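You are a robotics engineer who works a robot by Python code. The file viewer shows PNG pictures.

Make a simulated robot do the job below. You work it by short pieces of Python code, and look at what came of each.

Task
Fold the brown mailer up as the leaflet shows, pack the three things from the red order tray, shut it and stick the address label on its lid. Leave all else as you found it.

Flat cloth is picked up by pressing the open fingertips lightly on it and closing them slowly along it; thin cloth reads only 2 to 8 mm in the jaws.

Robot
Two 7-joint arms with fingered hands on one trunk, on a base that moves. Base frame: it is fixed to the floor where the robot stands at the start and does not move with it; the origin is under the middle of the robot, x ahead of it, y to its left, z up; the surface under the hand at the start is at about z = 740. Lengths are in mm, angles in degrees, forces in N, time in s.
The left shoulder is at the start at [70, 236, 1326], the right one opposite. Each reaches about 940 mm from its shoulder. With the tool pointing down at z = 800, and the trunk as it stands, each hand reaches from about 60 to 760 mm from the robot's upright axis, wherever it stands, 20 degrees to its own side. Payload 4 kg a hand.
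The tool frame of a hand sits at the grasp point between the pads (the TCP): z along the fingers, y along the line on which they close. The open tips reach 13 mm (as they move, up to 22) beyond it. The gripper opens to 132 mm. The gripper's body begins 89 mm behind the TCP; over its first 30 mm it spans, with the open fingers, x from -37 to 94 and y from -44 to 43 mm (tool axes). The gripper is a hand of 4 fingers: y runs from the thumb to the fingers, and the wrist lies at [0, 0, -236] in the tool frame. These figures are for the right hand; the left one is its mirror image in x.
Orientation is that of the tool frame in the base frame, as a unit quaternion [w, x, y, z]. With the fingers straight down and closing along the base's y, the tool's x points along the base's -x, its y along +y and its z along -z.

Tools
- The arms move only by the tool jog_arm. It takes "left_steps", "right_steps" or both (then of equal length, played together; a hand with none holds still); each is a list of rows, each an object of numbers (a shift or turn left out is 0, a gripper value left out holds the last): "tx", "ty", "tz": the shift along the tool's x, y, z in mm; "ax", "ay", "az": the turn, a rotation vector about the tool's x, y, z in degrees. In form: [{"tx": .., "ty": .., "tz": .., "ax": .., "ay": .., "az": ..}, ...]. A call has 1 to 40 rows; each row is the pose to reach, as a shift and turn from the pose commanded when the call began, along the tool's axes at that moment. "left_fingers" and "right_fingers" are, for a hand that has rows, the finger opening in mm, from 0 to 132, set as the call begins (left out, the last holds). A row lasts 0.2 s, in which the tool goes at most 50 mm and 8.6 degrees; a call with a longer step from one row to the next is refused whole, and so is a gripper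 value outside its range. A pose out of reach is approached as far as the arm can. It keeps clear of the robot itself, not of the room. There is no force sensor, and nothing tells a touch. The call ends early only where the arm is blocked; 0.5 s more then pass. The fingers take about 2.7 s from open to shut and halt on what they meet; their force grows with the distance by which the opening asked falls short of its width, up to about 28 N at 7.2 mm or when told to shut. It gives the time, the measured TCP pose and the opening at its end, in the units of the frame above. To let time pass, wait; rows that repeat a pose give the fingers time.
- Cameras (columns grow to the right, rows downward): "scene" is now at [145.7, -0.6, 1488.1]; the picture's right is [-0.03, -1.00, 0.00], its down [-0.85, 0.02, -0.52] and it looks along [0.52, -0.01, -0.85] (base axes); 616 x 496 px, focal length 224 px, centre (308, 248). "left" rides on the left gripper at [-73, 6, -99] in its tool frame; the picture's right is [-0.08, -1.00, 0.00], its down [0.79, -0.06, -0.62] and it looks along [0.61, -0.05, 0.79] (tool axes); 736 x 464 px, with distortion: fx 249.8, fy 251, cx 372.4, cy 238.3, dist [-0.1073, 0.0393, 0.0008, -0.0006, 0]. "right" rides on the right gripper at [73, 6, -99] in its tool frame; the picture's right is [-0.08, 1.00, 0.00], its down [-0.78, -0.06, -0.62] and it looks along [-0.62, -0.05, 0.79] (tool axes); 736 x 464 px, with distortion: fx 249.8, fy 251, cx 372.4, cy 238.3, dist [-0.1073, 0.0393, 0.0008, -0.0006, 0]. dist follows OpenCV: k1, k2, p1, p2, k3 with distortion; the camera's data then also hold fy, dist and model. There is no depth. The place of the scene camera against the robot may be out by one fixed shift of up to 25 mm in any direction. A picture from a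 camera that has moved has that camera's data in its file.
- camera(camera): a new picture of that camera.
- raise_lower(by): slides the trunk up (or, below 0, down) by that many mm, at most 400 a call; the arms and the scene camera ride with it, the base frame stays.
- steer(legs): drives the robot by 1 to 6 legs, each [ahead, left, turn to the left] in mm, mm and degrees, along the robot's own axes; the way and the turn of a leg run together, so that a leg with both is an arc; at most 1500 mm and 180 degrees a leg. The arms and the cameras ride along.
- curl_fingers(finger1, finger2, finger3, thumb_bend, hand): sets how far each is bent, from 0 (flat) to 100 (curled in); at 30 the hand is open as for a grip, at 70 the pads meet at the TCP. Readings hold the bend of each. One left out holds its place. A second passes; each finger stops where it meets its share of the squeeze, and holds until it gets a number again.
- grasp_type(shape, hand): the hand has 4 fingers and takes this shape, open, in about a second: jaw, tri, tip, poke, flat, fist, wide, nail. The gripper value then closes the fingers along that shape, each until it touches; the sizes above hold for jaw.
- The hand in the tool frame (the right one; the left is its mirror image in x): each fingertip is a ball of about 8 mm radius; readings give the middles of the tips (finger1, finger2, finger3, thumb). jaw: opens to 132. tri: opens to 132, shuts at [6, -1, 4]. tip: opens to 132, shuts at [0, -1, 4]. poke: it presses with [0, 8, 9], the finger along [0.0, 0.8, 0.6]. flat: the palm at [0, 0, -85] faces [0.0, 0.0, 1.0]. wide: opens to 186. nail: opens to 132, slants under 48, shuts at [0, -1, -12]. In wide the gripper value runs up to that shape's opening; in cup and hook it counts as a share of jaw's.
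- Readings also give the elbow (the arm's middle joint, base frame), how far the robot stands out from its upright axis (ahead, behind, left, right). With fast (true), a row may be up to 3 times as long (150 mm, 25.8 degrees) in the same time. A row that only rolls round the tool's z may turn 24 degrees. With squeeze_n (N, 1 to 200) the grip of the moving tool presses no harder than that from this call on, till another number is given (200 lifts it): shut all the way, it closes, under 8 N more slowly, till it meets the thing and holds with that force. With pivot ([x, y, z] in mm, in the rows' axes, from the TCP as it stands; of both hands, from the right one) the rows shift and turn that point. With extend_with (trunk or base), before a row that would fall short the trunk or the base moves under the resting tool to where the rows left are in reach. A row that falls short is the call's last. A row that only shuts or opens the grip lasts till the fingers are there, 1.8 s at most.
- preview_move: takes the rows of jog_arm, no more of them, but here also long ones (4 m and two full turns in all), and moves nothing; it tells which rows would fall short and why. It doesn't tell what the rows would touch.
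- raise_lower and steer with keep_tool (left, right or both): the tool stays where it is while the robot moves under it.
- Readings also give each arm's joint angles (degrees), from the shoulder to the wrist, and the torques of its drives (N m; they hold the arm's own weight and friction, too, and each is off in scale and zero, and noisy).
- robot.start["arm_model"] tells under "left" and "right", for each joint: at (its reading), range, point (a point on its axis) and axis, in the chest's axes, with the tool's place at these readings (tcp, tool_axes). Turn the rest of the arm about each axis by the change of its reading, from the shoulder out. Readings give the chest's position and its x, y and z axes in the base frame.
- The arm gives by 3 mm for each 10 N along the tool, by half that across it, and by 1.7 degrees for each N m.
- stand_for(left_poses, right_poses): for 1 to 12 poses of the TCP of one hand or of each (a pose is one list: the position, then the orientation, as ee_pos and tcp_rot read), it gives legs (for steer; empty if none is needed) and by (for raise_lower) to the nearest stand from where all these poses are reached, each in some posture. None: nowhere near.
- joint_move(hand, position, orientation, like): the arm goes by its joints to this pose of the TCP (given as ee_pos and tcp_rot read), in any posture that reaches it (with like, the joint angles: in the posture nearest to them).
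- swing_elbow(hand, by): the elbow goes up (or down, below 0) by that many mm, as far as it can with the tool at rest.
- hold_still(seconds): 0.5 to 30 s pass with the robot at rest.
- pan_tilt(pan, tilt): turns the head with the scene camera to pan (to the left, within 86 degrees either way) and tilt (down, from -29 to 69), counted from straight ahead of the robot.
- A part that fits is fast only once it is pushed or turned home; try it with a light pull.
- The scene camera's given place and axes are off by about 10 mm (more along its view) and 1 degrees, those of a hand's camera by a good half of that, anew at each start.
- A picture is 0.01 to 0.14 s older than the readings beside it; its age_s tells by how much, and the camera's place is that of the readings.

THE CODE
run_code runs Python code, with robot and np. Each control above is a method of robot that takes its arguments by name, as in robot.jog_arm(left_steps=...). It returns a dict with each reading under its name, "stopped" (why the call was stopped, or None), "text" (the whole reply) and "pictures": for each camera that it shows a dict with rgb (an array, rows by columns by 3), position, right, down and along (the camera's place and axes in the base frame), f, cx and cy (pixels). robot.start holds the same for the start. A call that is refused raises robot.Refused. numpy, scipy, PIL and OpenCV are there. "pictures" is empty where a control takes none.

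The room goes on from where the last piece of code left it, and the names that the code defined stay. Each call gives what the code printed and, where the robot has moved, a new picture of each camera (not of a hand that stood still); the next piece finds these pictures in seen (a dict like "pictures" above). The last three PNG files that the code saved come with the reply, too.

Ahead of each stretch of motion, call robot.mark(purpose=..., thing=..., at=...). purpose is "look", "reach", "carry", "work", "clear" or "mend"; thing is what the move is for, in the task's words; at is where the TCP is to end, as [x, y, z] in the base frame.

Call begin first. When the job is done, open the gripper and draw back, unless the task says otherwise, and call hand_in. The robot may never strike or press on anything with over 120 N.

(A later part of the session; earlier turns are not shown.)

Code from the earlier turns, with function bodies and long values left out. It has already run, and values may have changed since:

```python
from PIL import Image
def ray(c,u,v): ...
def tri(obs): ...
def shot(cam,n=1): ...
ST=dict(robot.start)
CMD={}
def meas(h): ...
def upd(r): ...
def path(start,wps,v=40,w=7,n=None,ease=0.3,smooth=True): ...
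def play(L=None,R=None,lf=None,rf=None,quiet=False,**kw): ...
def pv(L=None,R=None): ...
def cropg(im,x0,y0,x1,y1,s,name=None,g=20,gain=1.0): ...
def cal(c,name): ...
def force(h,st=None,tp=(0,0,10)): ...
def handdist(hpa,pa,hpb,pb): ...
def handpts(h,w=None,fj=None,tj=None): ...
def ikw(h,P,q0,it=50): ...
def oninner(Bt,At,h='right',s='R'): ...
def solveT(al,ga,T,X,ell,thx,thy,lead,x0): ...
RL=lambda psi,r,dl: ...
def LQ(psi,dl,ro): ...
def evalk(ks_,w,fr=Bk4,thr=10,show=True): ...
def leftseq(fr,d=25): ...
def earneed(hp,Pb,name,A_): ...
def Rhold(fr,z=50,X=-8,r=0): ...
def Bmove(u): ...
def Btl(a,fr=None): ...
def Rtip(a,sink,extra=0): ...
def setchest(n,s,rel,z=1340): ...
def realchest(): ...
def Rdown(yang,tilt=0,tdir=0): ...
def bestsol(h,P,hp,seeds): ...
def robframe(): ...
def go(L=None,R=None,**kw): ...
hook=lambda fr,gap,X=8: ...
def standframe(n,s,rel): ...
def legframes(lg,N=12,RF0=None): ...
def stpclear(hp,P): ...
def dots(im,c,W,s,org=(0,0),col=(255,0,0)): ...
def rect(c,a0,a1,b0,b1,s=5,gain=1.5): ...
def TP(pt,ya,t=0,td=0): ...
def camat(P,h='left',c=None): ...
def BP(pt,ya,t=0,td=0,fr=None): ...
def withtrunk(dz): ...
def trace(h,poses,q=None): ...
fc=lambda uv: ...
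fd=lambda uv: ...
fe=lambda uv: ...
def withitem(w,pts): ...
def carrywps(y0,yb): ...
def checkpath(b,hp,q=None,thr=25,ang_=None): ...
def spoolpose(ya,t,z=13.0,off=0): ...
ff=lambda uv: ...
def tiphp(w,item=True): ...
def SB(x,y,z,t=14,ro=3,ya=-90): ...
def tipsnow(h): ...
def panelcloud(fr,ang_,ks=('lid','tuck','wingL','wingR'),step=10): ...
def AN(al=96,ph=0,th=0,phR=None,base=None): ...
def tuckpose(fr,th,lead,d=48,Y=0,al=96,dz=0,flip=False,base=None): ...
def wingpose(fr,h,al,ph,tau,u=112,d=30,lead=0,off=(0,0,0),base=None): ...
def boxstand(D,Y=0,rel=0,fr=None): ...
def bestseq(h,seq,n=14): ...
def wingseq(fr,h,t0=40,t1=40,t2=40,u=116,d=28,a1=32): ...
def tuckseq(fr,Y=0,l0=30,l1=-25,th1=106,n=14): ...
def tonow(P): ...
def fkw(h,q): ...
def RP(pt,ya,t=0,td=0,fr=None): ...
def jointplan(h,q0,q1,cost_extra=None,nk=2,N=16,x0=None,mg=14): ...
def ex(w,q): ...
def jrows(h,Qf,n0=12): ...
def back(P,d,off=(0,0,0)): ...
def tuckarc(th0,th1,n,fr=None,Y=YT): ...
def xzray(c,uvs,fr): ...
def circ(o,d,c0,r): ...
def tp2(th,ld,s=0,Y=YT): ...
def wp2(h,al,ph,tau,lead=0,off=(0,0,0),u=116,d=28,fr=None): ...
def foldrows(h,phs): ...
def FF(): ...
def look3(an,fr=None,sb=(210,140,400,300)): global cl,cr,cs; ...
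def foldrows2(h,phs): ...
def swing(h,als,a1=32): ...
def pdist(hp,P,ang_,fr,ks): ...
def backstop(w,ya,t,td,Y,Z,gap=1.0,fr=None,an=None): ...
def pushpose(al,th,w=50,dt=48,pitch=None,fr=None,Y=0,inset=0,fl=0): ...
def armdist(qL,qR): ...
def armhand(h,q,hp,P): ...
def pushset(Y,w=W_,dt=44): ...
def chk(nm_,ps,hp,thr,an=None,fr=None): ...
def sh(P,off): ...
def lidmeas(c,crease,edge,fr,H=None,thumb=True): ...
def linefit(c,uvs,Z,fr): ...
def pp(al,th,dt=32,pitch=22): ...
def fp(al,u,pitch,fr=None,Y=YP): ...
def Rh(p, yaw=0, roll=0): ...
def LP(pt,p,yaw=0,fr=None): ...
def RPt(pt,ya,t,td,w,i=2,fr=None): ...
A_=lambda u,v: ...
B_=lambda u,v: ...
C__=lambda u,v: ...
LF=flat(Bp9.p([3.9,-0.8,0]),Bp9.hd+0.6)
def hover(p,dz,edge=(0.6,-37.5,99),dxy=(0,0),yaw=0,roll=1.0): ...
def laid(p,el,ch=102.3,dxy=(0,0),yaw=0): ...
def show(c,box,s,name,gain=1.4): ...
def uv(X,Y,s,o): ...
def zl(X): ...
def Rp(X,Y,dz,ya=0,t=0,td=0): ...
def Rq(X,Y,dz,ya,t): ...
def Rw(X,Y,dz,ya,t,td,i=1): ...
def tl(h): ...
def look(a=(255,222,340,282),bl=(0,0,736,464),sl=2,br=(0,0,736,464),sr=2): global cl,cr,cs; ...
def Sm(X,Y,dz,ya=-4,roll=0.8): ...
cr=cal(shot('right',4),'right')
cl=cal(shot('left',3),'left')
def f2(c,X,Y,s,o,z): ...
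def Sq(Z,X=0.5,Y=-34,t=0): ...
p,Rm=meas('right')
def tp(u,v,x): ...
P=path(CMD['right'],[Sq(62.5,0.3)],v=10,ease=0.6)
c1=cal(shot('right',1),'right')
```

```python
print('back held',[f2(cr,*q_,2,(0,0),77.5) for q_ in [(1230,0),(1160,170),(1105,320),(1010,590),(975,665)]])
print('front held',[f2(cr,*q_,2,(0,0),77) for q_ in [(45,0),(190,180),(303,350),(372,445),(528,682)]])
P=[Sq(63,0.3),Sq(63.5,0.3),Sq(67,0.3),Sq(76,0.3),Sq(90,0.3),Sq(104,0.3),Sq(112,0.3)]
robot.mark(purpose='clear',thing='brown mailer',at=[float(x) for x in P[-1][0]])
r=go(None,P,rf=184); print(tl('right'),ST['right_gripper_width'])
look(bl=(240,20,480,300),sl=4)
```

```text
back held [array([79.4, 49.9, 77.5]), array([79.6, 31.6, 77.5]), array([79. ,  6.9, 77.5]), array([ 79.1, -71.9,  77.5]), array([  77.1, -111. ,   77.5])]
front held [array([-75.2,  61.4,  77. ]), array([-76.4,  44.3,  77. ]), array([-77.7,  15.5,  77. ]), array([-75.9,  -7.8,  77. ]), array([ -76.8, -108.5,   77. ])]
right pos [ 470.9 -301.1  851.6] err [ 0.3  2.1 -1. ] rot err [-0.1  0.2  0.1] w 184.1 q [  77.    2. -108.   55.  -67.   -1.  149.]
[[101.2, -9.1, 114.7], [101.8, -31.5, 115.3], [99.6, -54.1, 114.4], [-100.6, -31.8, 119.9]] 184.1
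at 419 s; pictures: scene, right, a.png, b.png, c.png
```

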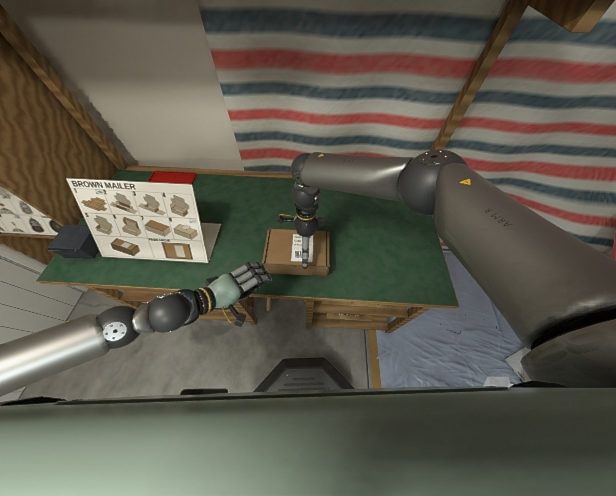

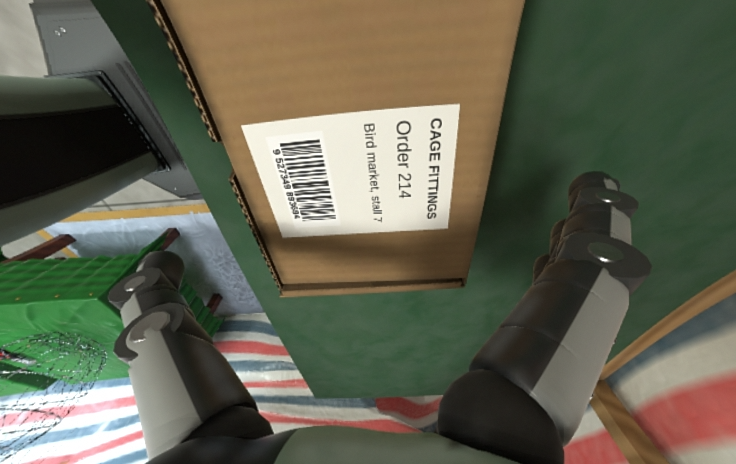

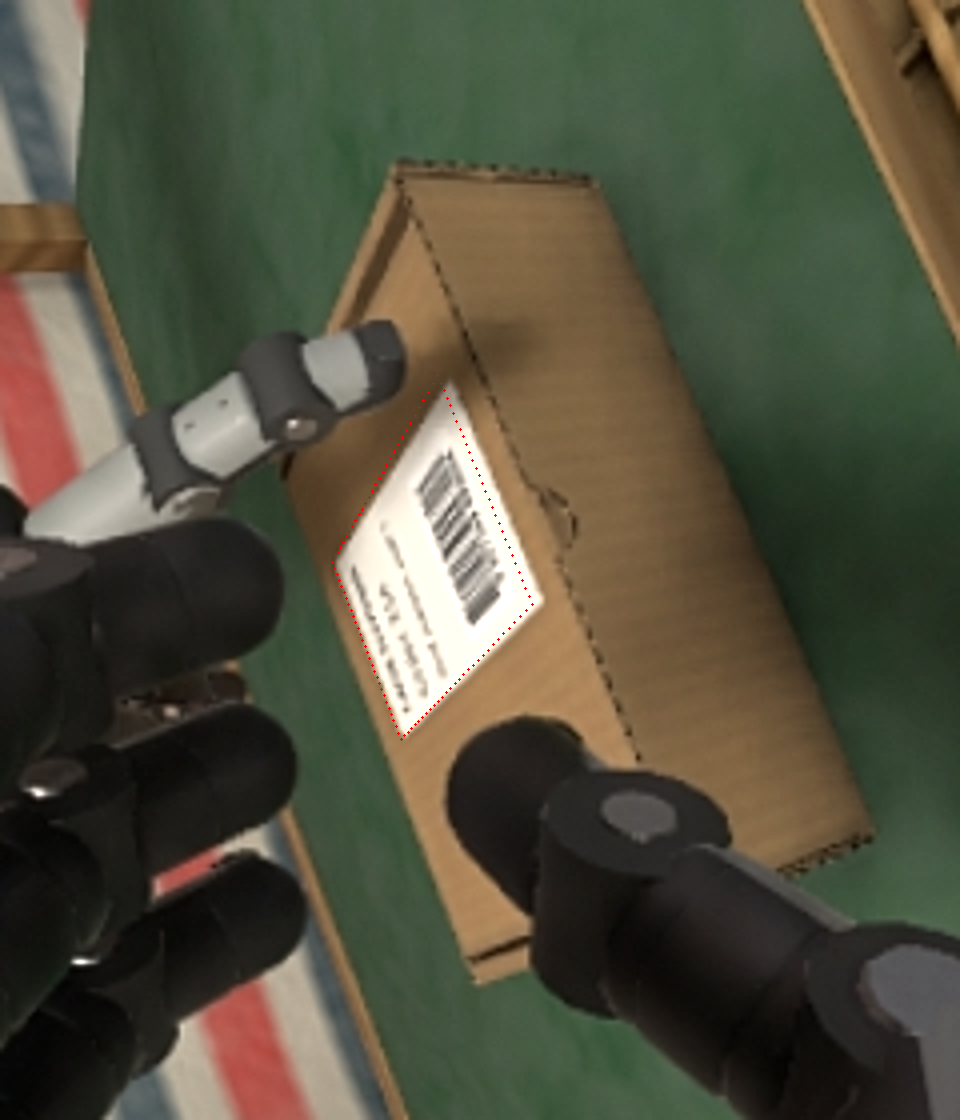

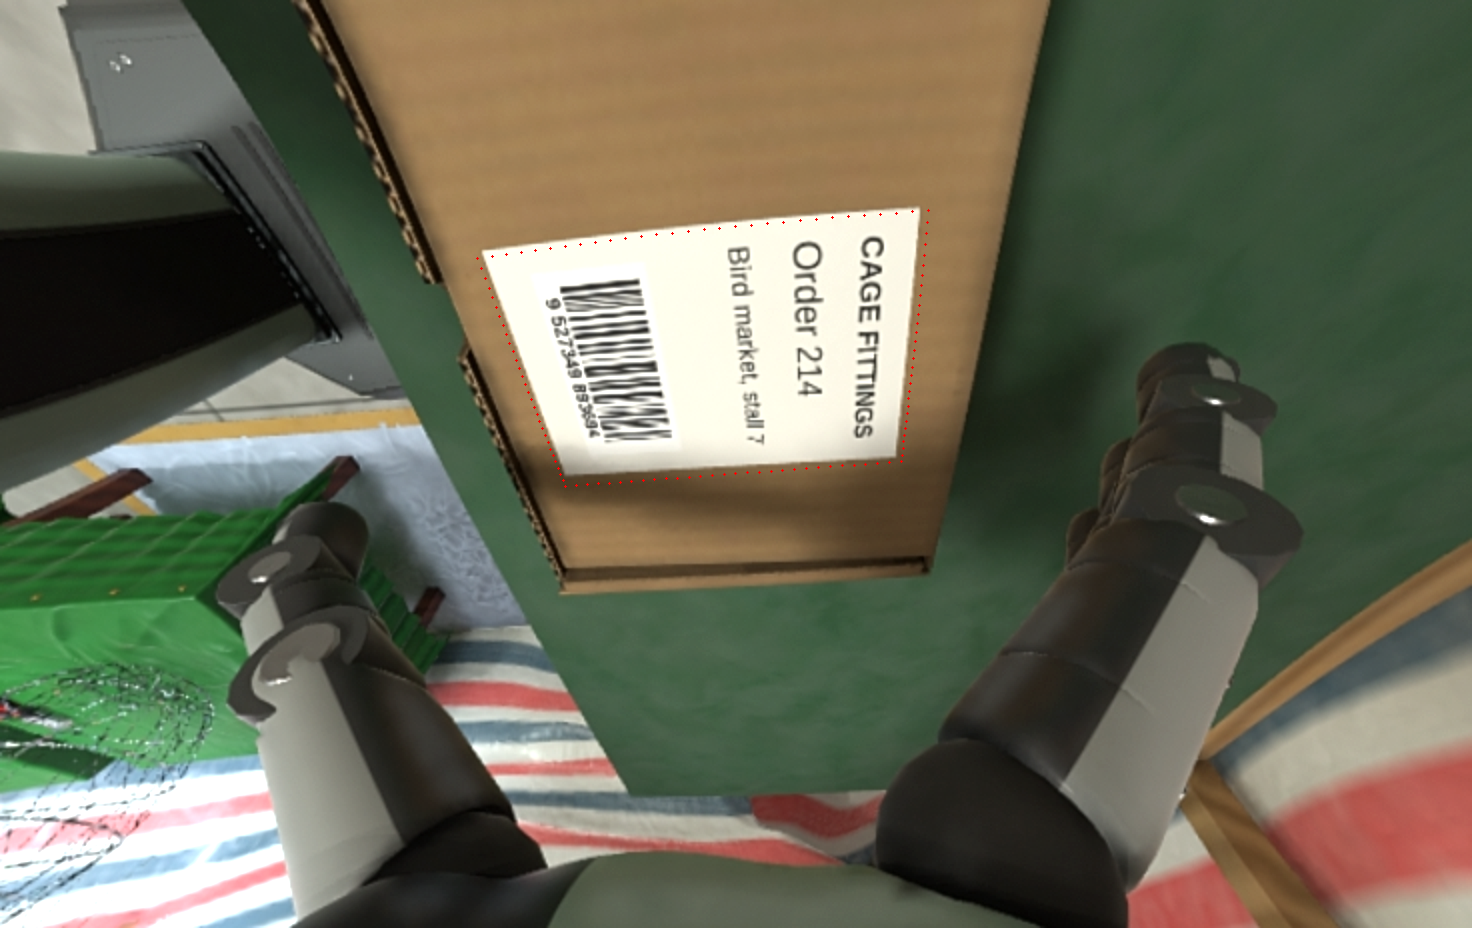

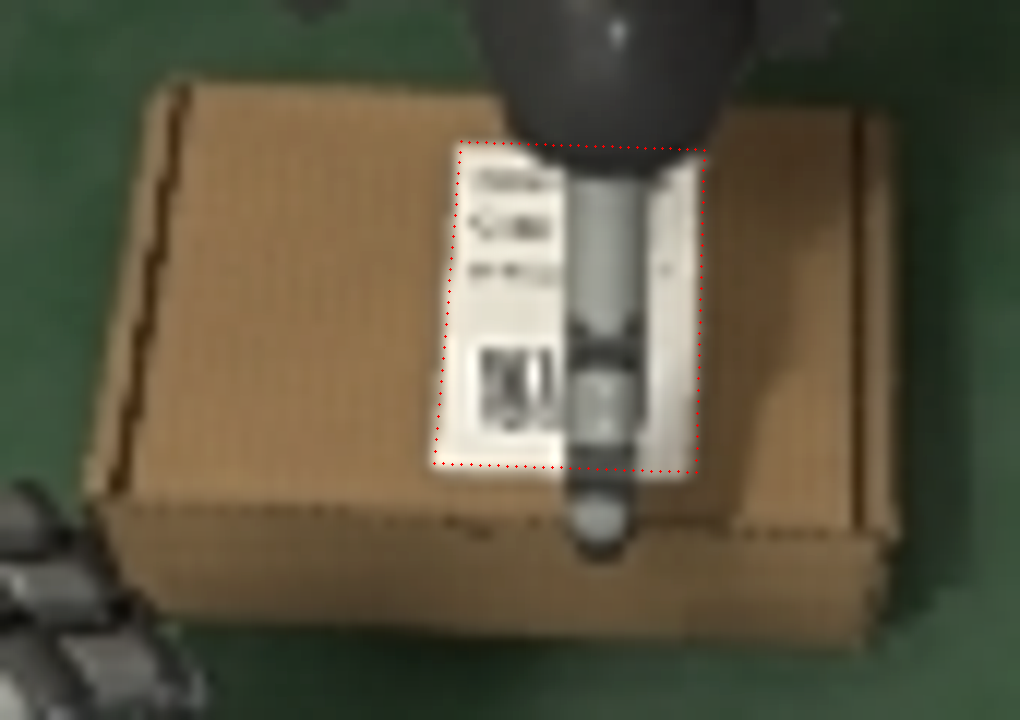

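```python
for a_,b_ in [((565,475),(449,382)),((483,251),(543,601)),((920,207),(402,739)),((895,457),(335,566))]:
    X_,e=tri([(cr,a_[0]/2,a_[1]/2),(cl,*uv(*b_,4,(240,20)))]); print(LF.inv(X_).round(1),e)
print('back',[f2(cr,*q_,2,(0,0),77.5) for q_ in [(1050,0),(1010,190),(965,390),(933,565)]])
print('front',[f2(cr,*q_,2,(0,0),77) for q_ in [(290,0),(360,150),(422,282),(458,360),(560,585)]])
cs=cal(shot('scene',8),'scene'); cropg(cs['rgb'],30,160,240,290,7,'a.png',gain=1.0)
cr=cal(shot('right',4),'right'); cropg(cr['rgb'],200,80,500,310,5,'b.png',gain=0.95)
wR=[Sq(150,-8,-50),LF.pose(np.array([-70,-190,230.]),Rdown(0,12,40))]
PR=path(CMD['right'],wR,v=[25,32],w=6,ease=0.4)
PL=path(CMD['left'],[LF.pose(np.array([-215,130,215.]),Rh(35,-48))],n=len(PR),ease=0.6)
print(len(PR),pv(PL,PR))
q=np.array(ST['right_joint angles']); qL=np.array(ST['left_joint angles'])
for a_,P_ in zip(PL,PR):
    q,e,a=ikw('right',P_,q); qL,_,_=ikw('left',a_,qL)
    print(LF.inv(P_[0]).round(0),q.round(0),qL.round(0),round(e,1),handdist(handpts('left',132),a_,handpts('right',132),P_))
```

```text
[-58.7 -55.9  74.6] [array([-0. ,  0.2]), array([0.1, 0.1])]
[-58.8  19.6  73.5] [array([0.1, 1.2]), array([0.3, 0.4])]
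[55.9 20.3 78.3] [array([-0.2,  0.7]), array([0.1, 0.2])]
[ 55.8 -55.8  78.3] [array([-0. , -0.1]), array([-0. , -0.1])]
back [array([78.9, 57.6, 77.5]), array([78.4, 23. , 77.5]), array([ 75.8, -32.6,  77.5]), array([  77.1, -112.6,   77.5])]
front [array([-76. ,  70.9,  77. ]), array([-77.5,  46.6,  77. ]), array([-77.1,  15.2,  77. ]), array([-76.8,  -8.2,  77. ]), array([ -78.5, -111.2,   77. ])]
9 every row is in reach
[ -2. -38. 126.] [ 72.   4. -94.  54. -75. -11. 143.] [  2.  67. -53. 128.  -5. -17.  43.] 0.0 f3.0tip/body 120
[ -6. -45. 142.] [ 75.   6. -96.  60. -76.  -9. 146.] [  2.  69. -54. 129.  -4. -17.  43.] 0.0 f3.0tip/body 126
[-11. -57. 159.] [ 77.  10. -98.  68. -75.  -8. 151.] [  2.  70. -54. 130.  -3. -16.  43.] 0.0 f3.0tip/cam 130
[-19. -73. 175.] [ 79.  16. -98.  77. -74.  -9. 154.] [  2.  72. -55. 130.  -2. -15.  44.] 0.0 f3.0tip/cam 136
[-28. -93. 191.] [ 81.  22. -98.  86. -73. -10. 157.] [  2.  74. -55. 131.  -1. -15.  44.] 0.0 f3.0tip/cam 149
[ -39. -118.  205.] [ 82.  28. -98.  95. -72. -12. 158.] [  2.  75. -56. 132.  -0. -14.  44.] 0.0 f2.0tip/cam 168
[ -50. -144.  216.] [ 83.  35. -98. 102. -71. -13. 159.] [  2.  77. -57. 132.   0. -13.  45.] 0.0 f1.0tip/cam 187
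[ -61. -169.  224.] [ 83.  41. -98. 108. -70. -14. 158.] [  3.  78. -57. 133.   1. -13.  45.] 0.0 f1.0tip/cam 206
[ -70. -190.  230.] [ 83.  46. -97. 112. -70. -15. 157.] [  3.  79. -58. 133.   2. -12.  45.] 0.0 f1.0tip/cam 223
at 419 s; pictures: scene, a.png, b.png
```

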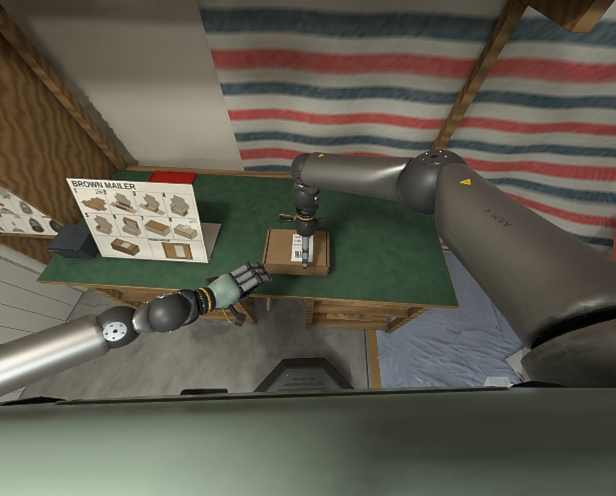

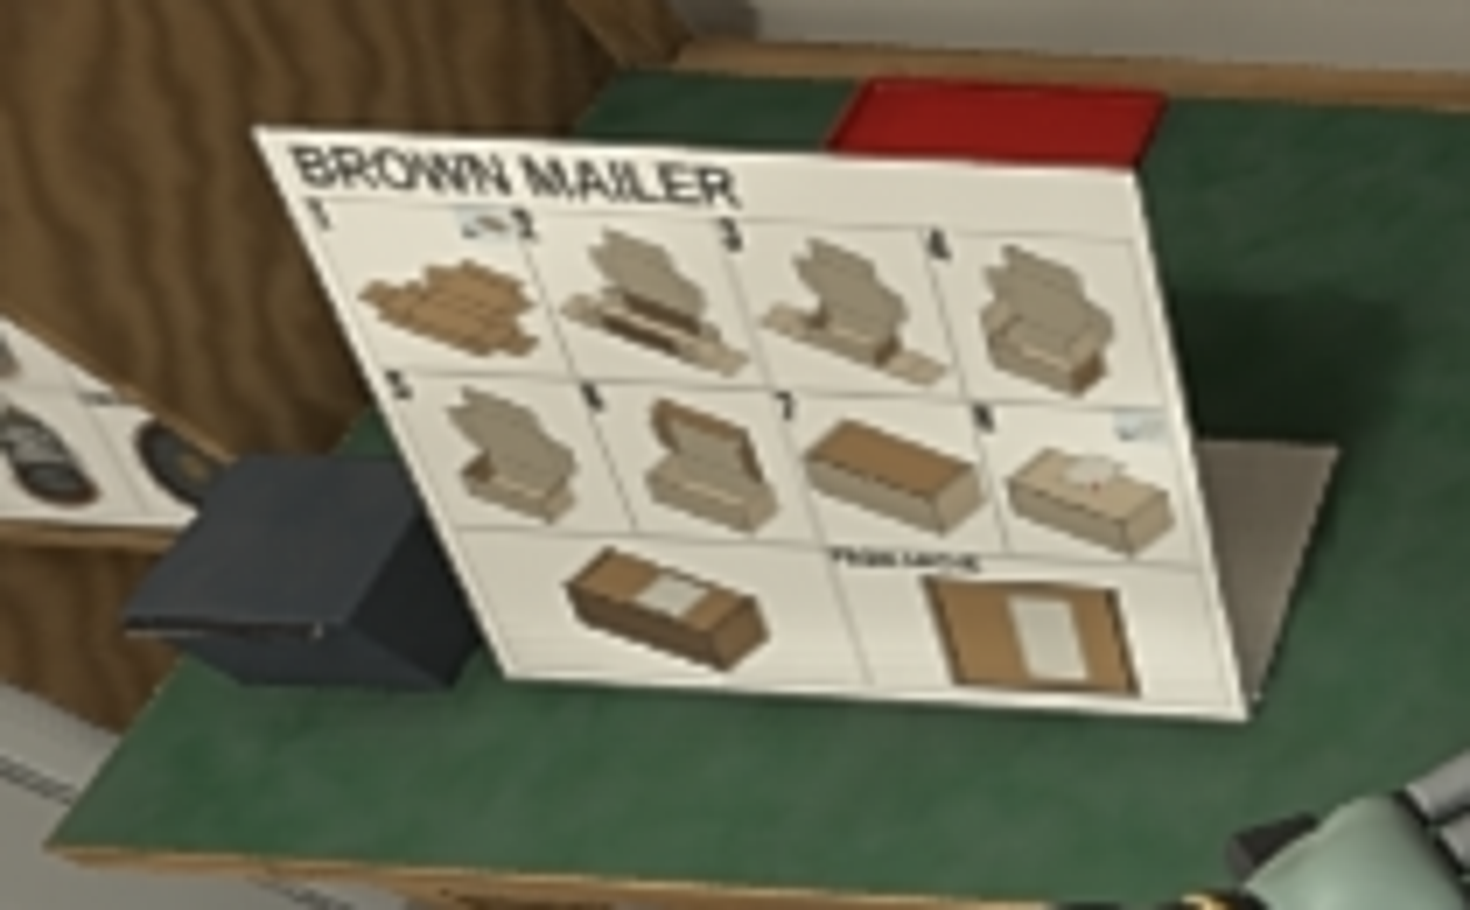

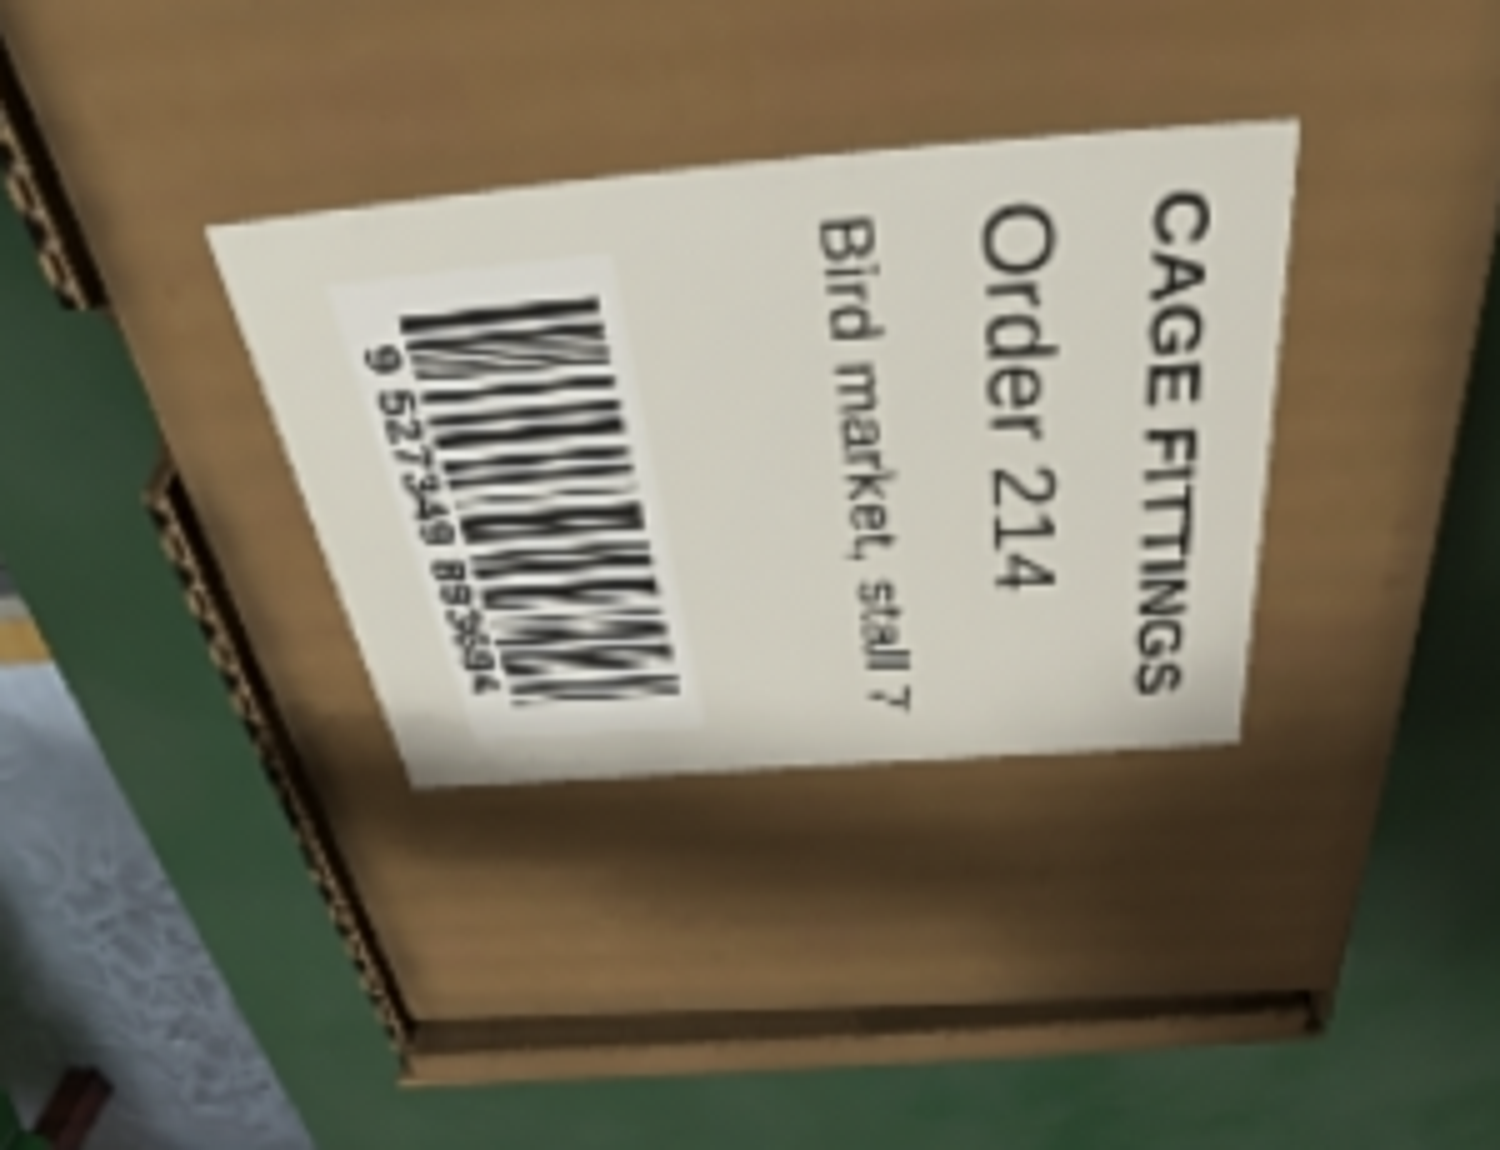

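```python
robot.mark(purpose='clear',thing='brown mailer',at=[float(x) for x in PR[-1][0]])
r=go(PL,PR,lf=132,squeeze_n=200)
look(bl=(0,0,736,464),sl=2)
print(ST['left_gripper_width'],ST['right_gripper_width'])
```

```text
left pos [311.7 -85.5 955.4] err [ 1.5 -0.4 -0.2] rot err [0.1 0.1 0. ] w 131.4 q [ -3.  78. -52. 133.   1. -12.  44.]
right pos [ 358.9 -430.3  970.3] err [-0.3  2.7 -0.3] rot err [-0.1  0.1  0. ] w 184.1 q [  86.   45. -103.  113.  -66.  -14.  158.]
131.4 184.1
at 421 s; pictures: scene, right, left, a.png, b.png, c.png
```

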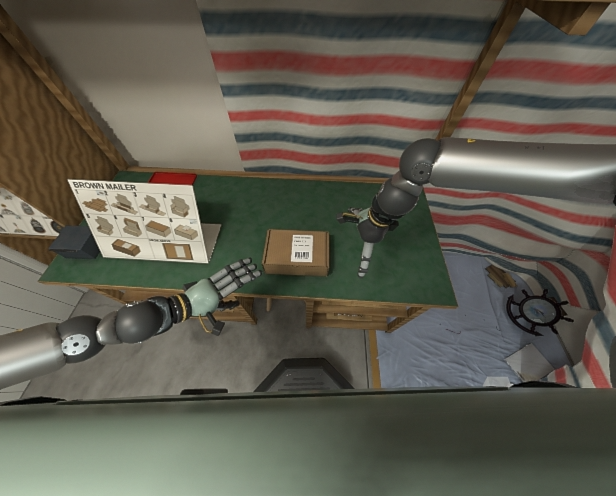

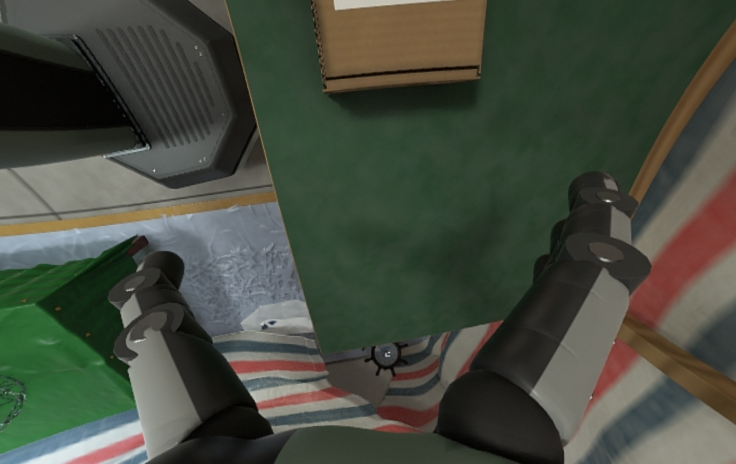

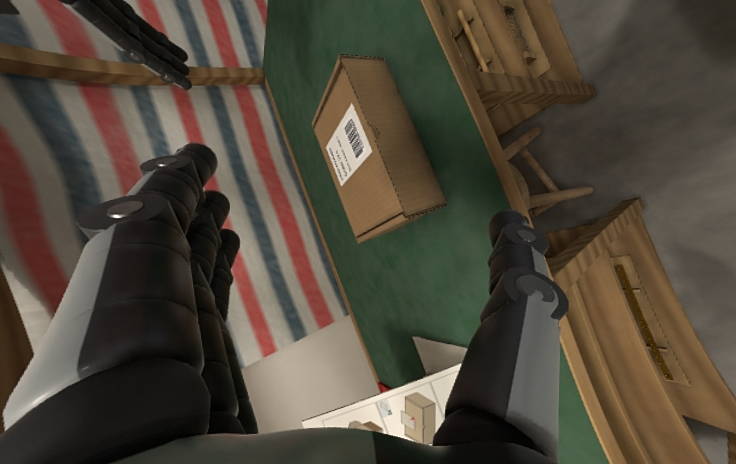

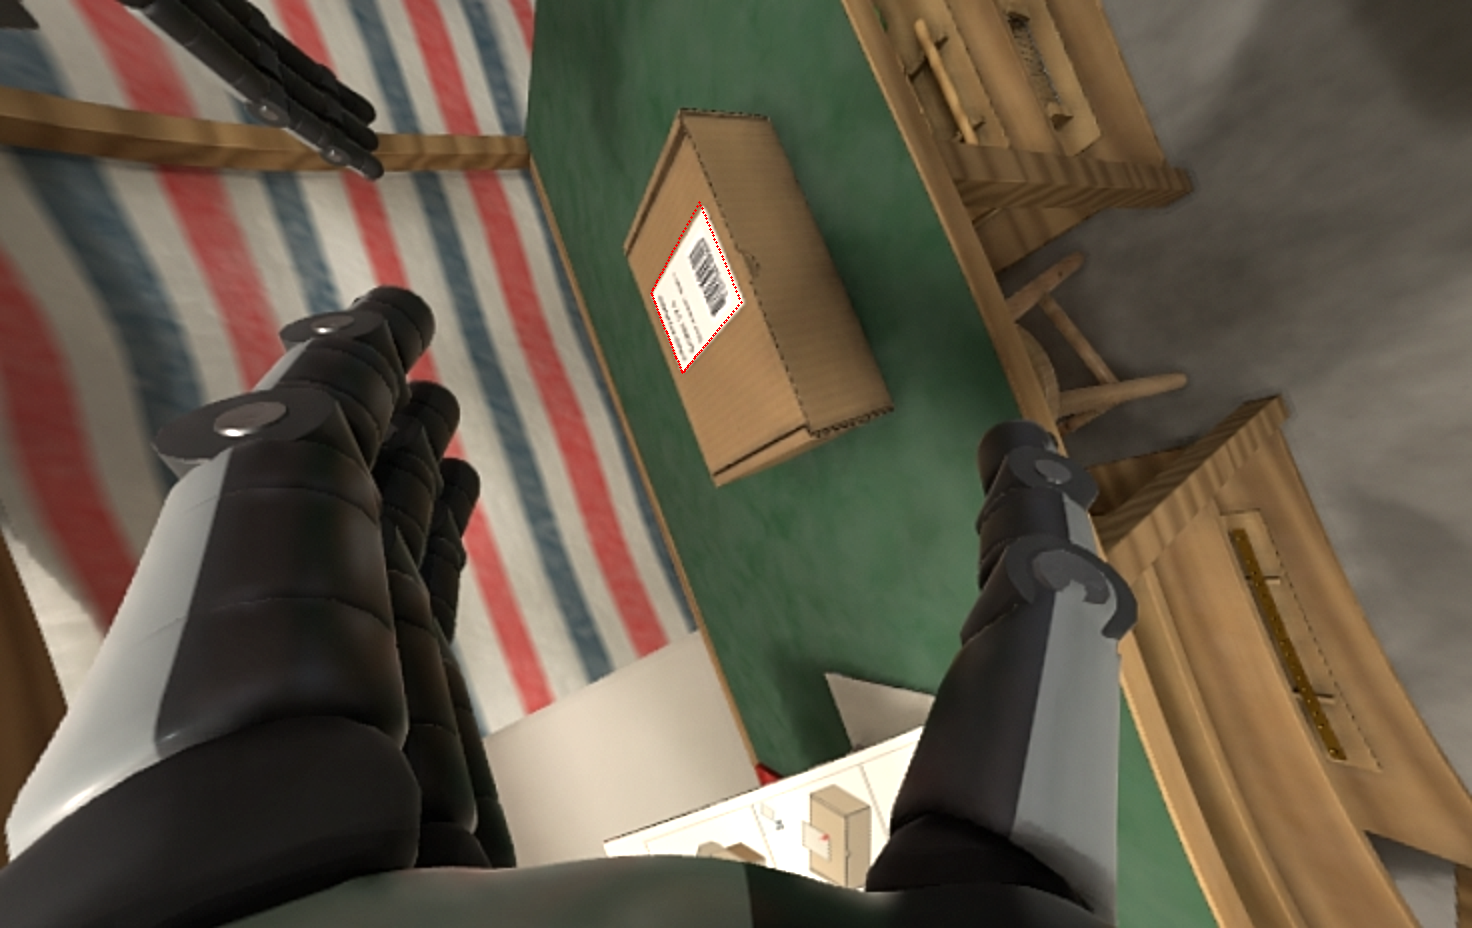

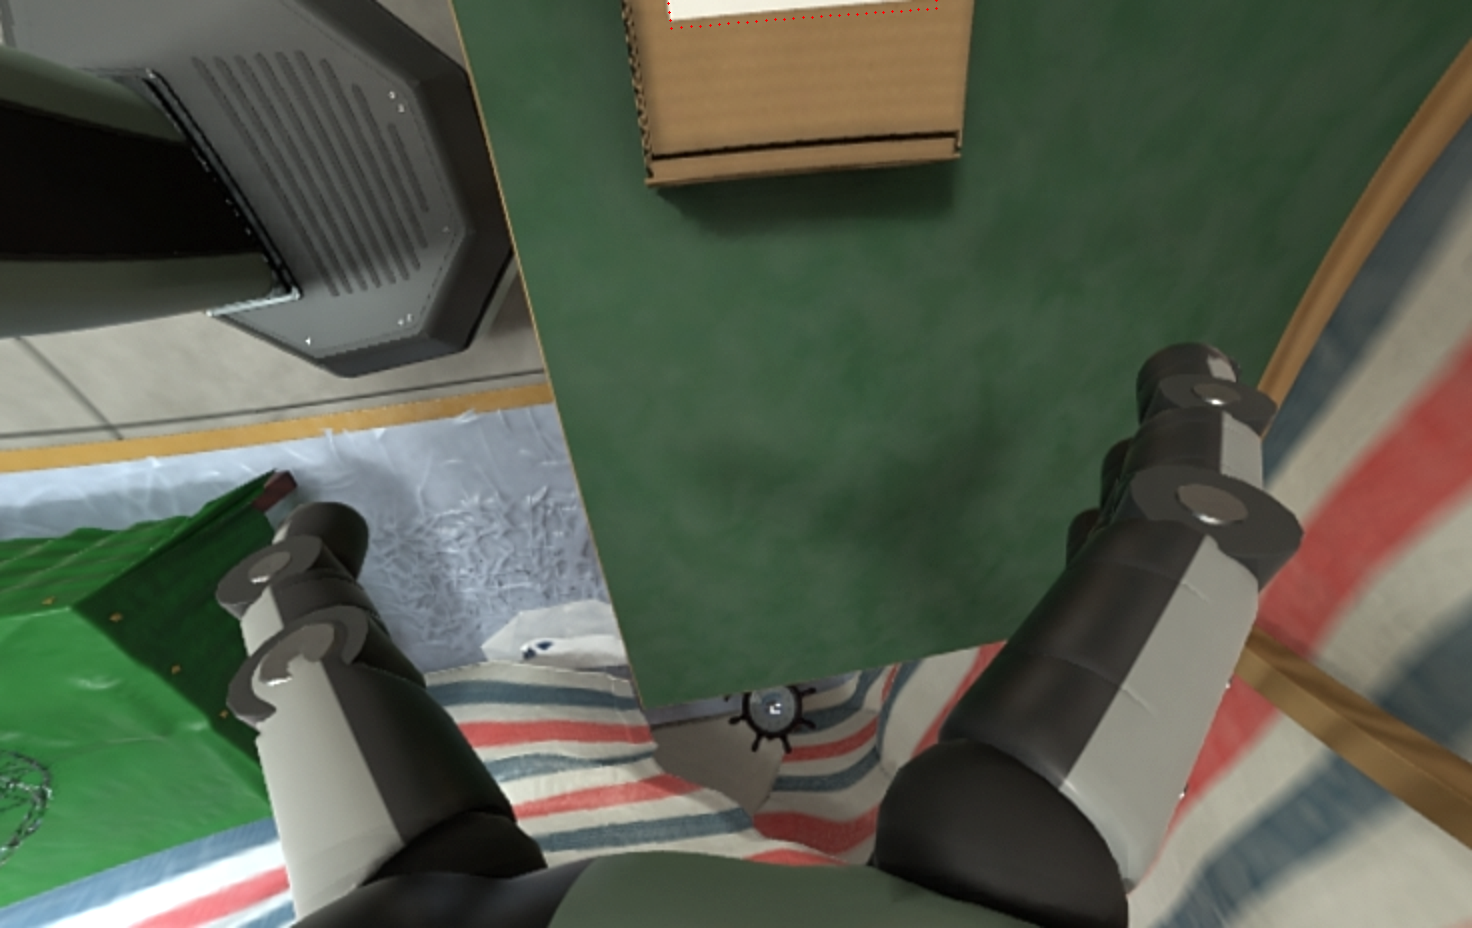

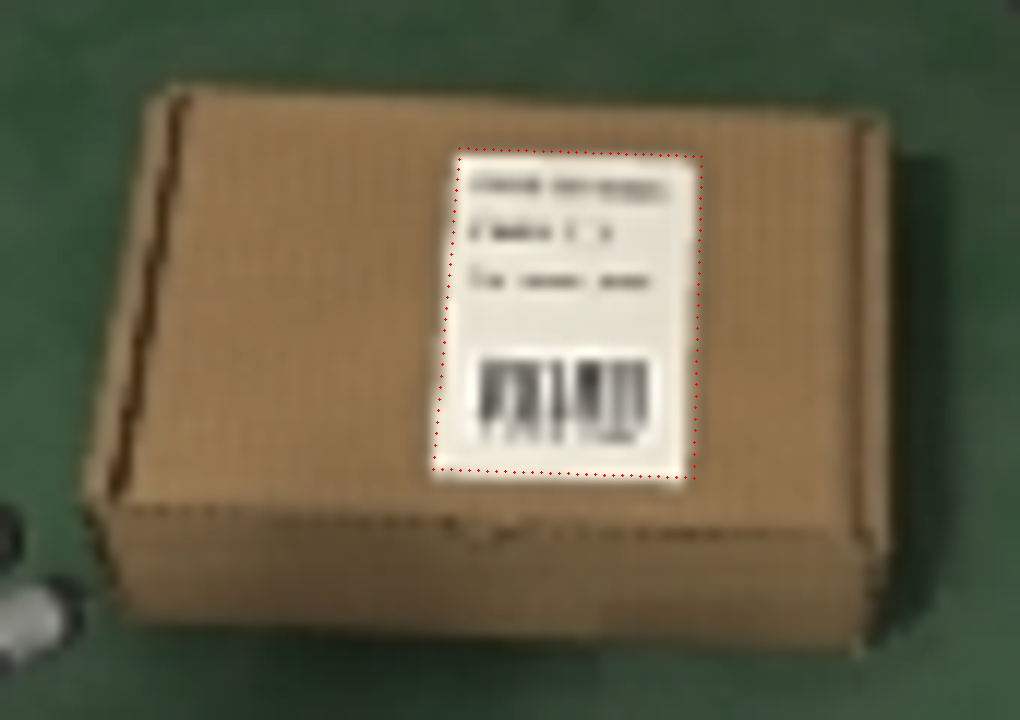

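```python
c=shot('left',8)
im=cropg(c['rgb'],340,375,450,450,10,gain=0.95); Image.fromarray(np.rot90(im,-1).copy()).save('a.png')
im=cropg(c['rgb'],295,40,465,255,6,gain=1.15); Image.fromarray(np.rot90(im,-1).copy()).save('b.png')
```

```text
at 421 s; pictures: a.png, b.png
```

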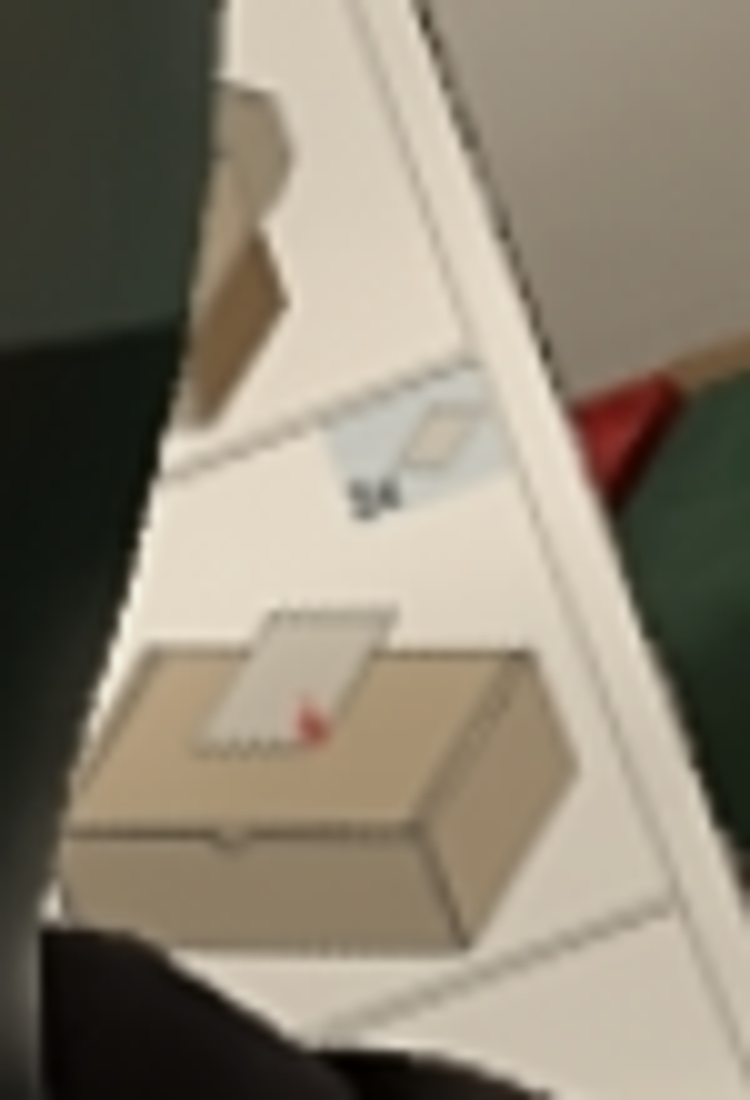

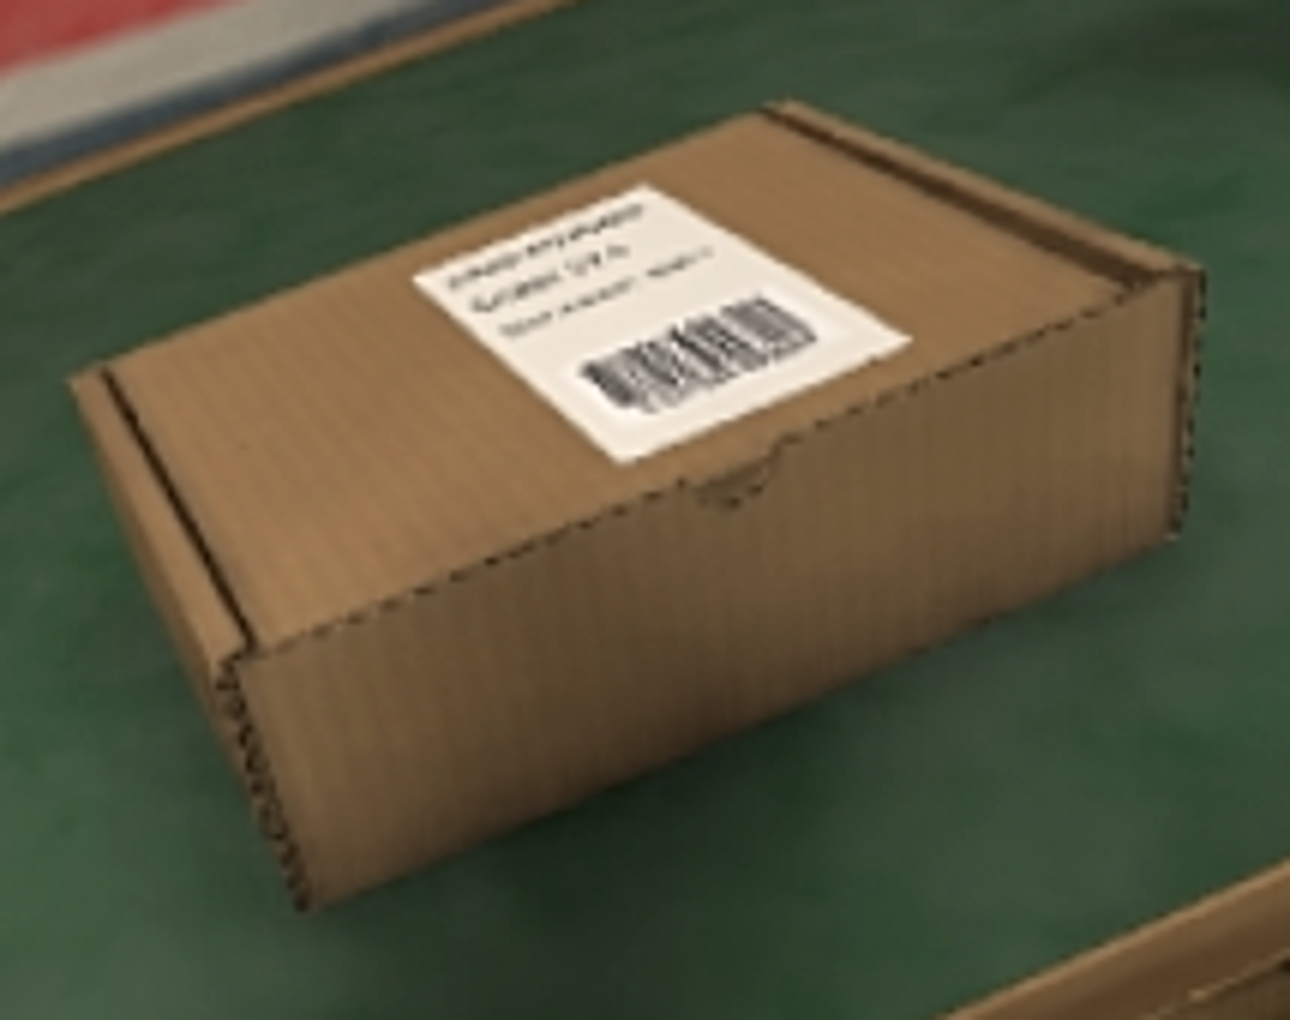

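Request:
hand_in()

```text
Handed in.
```

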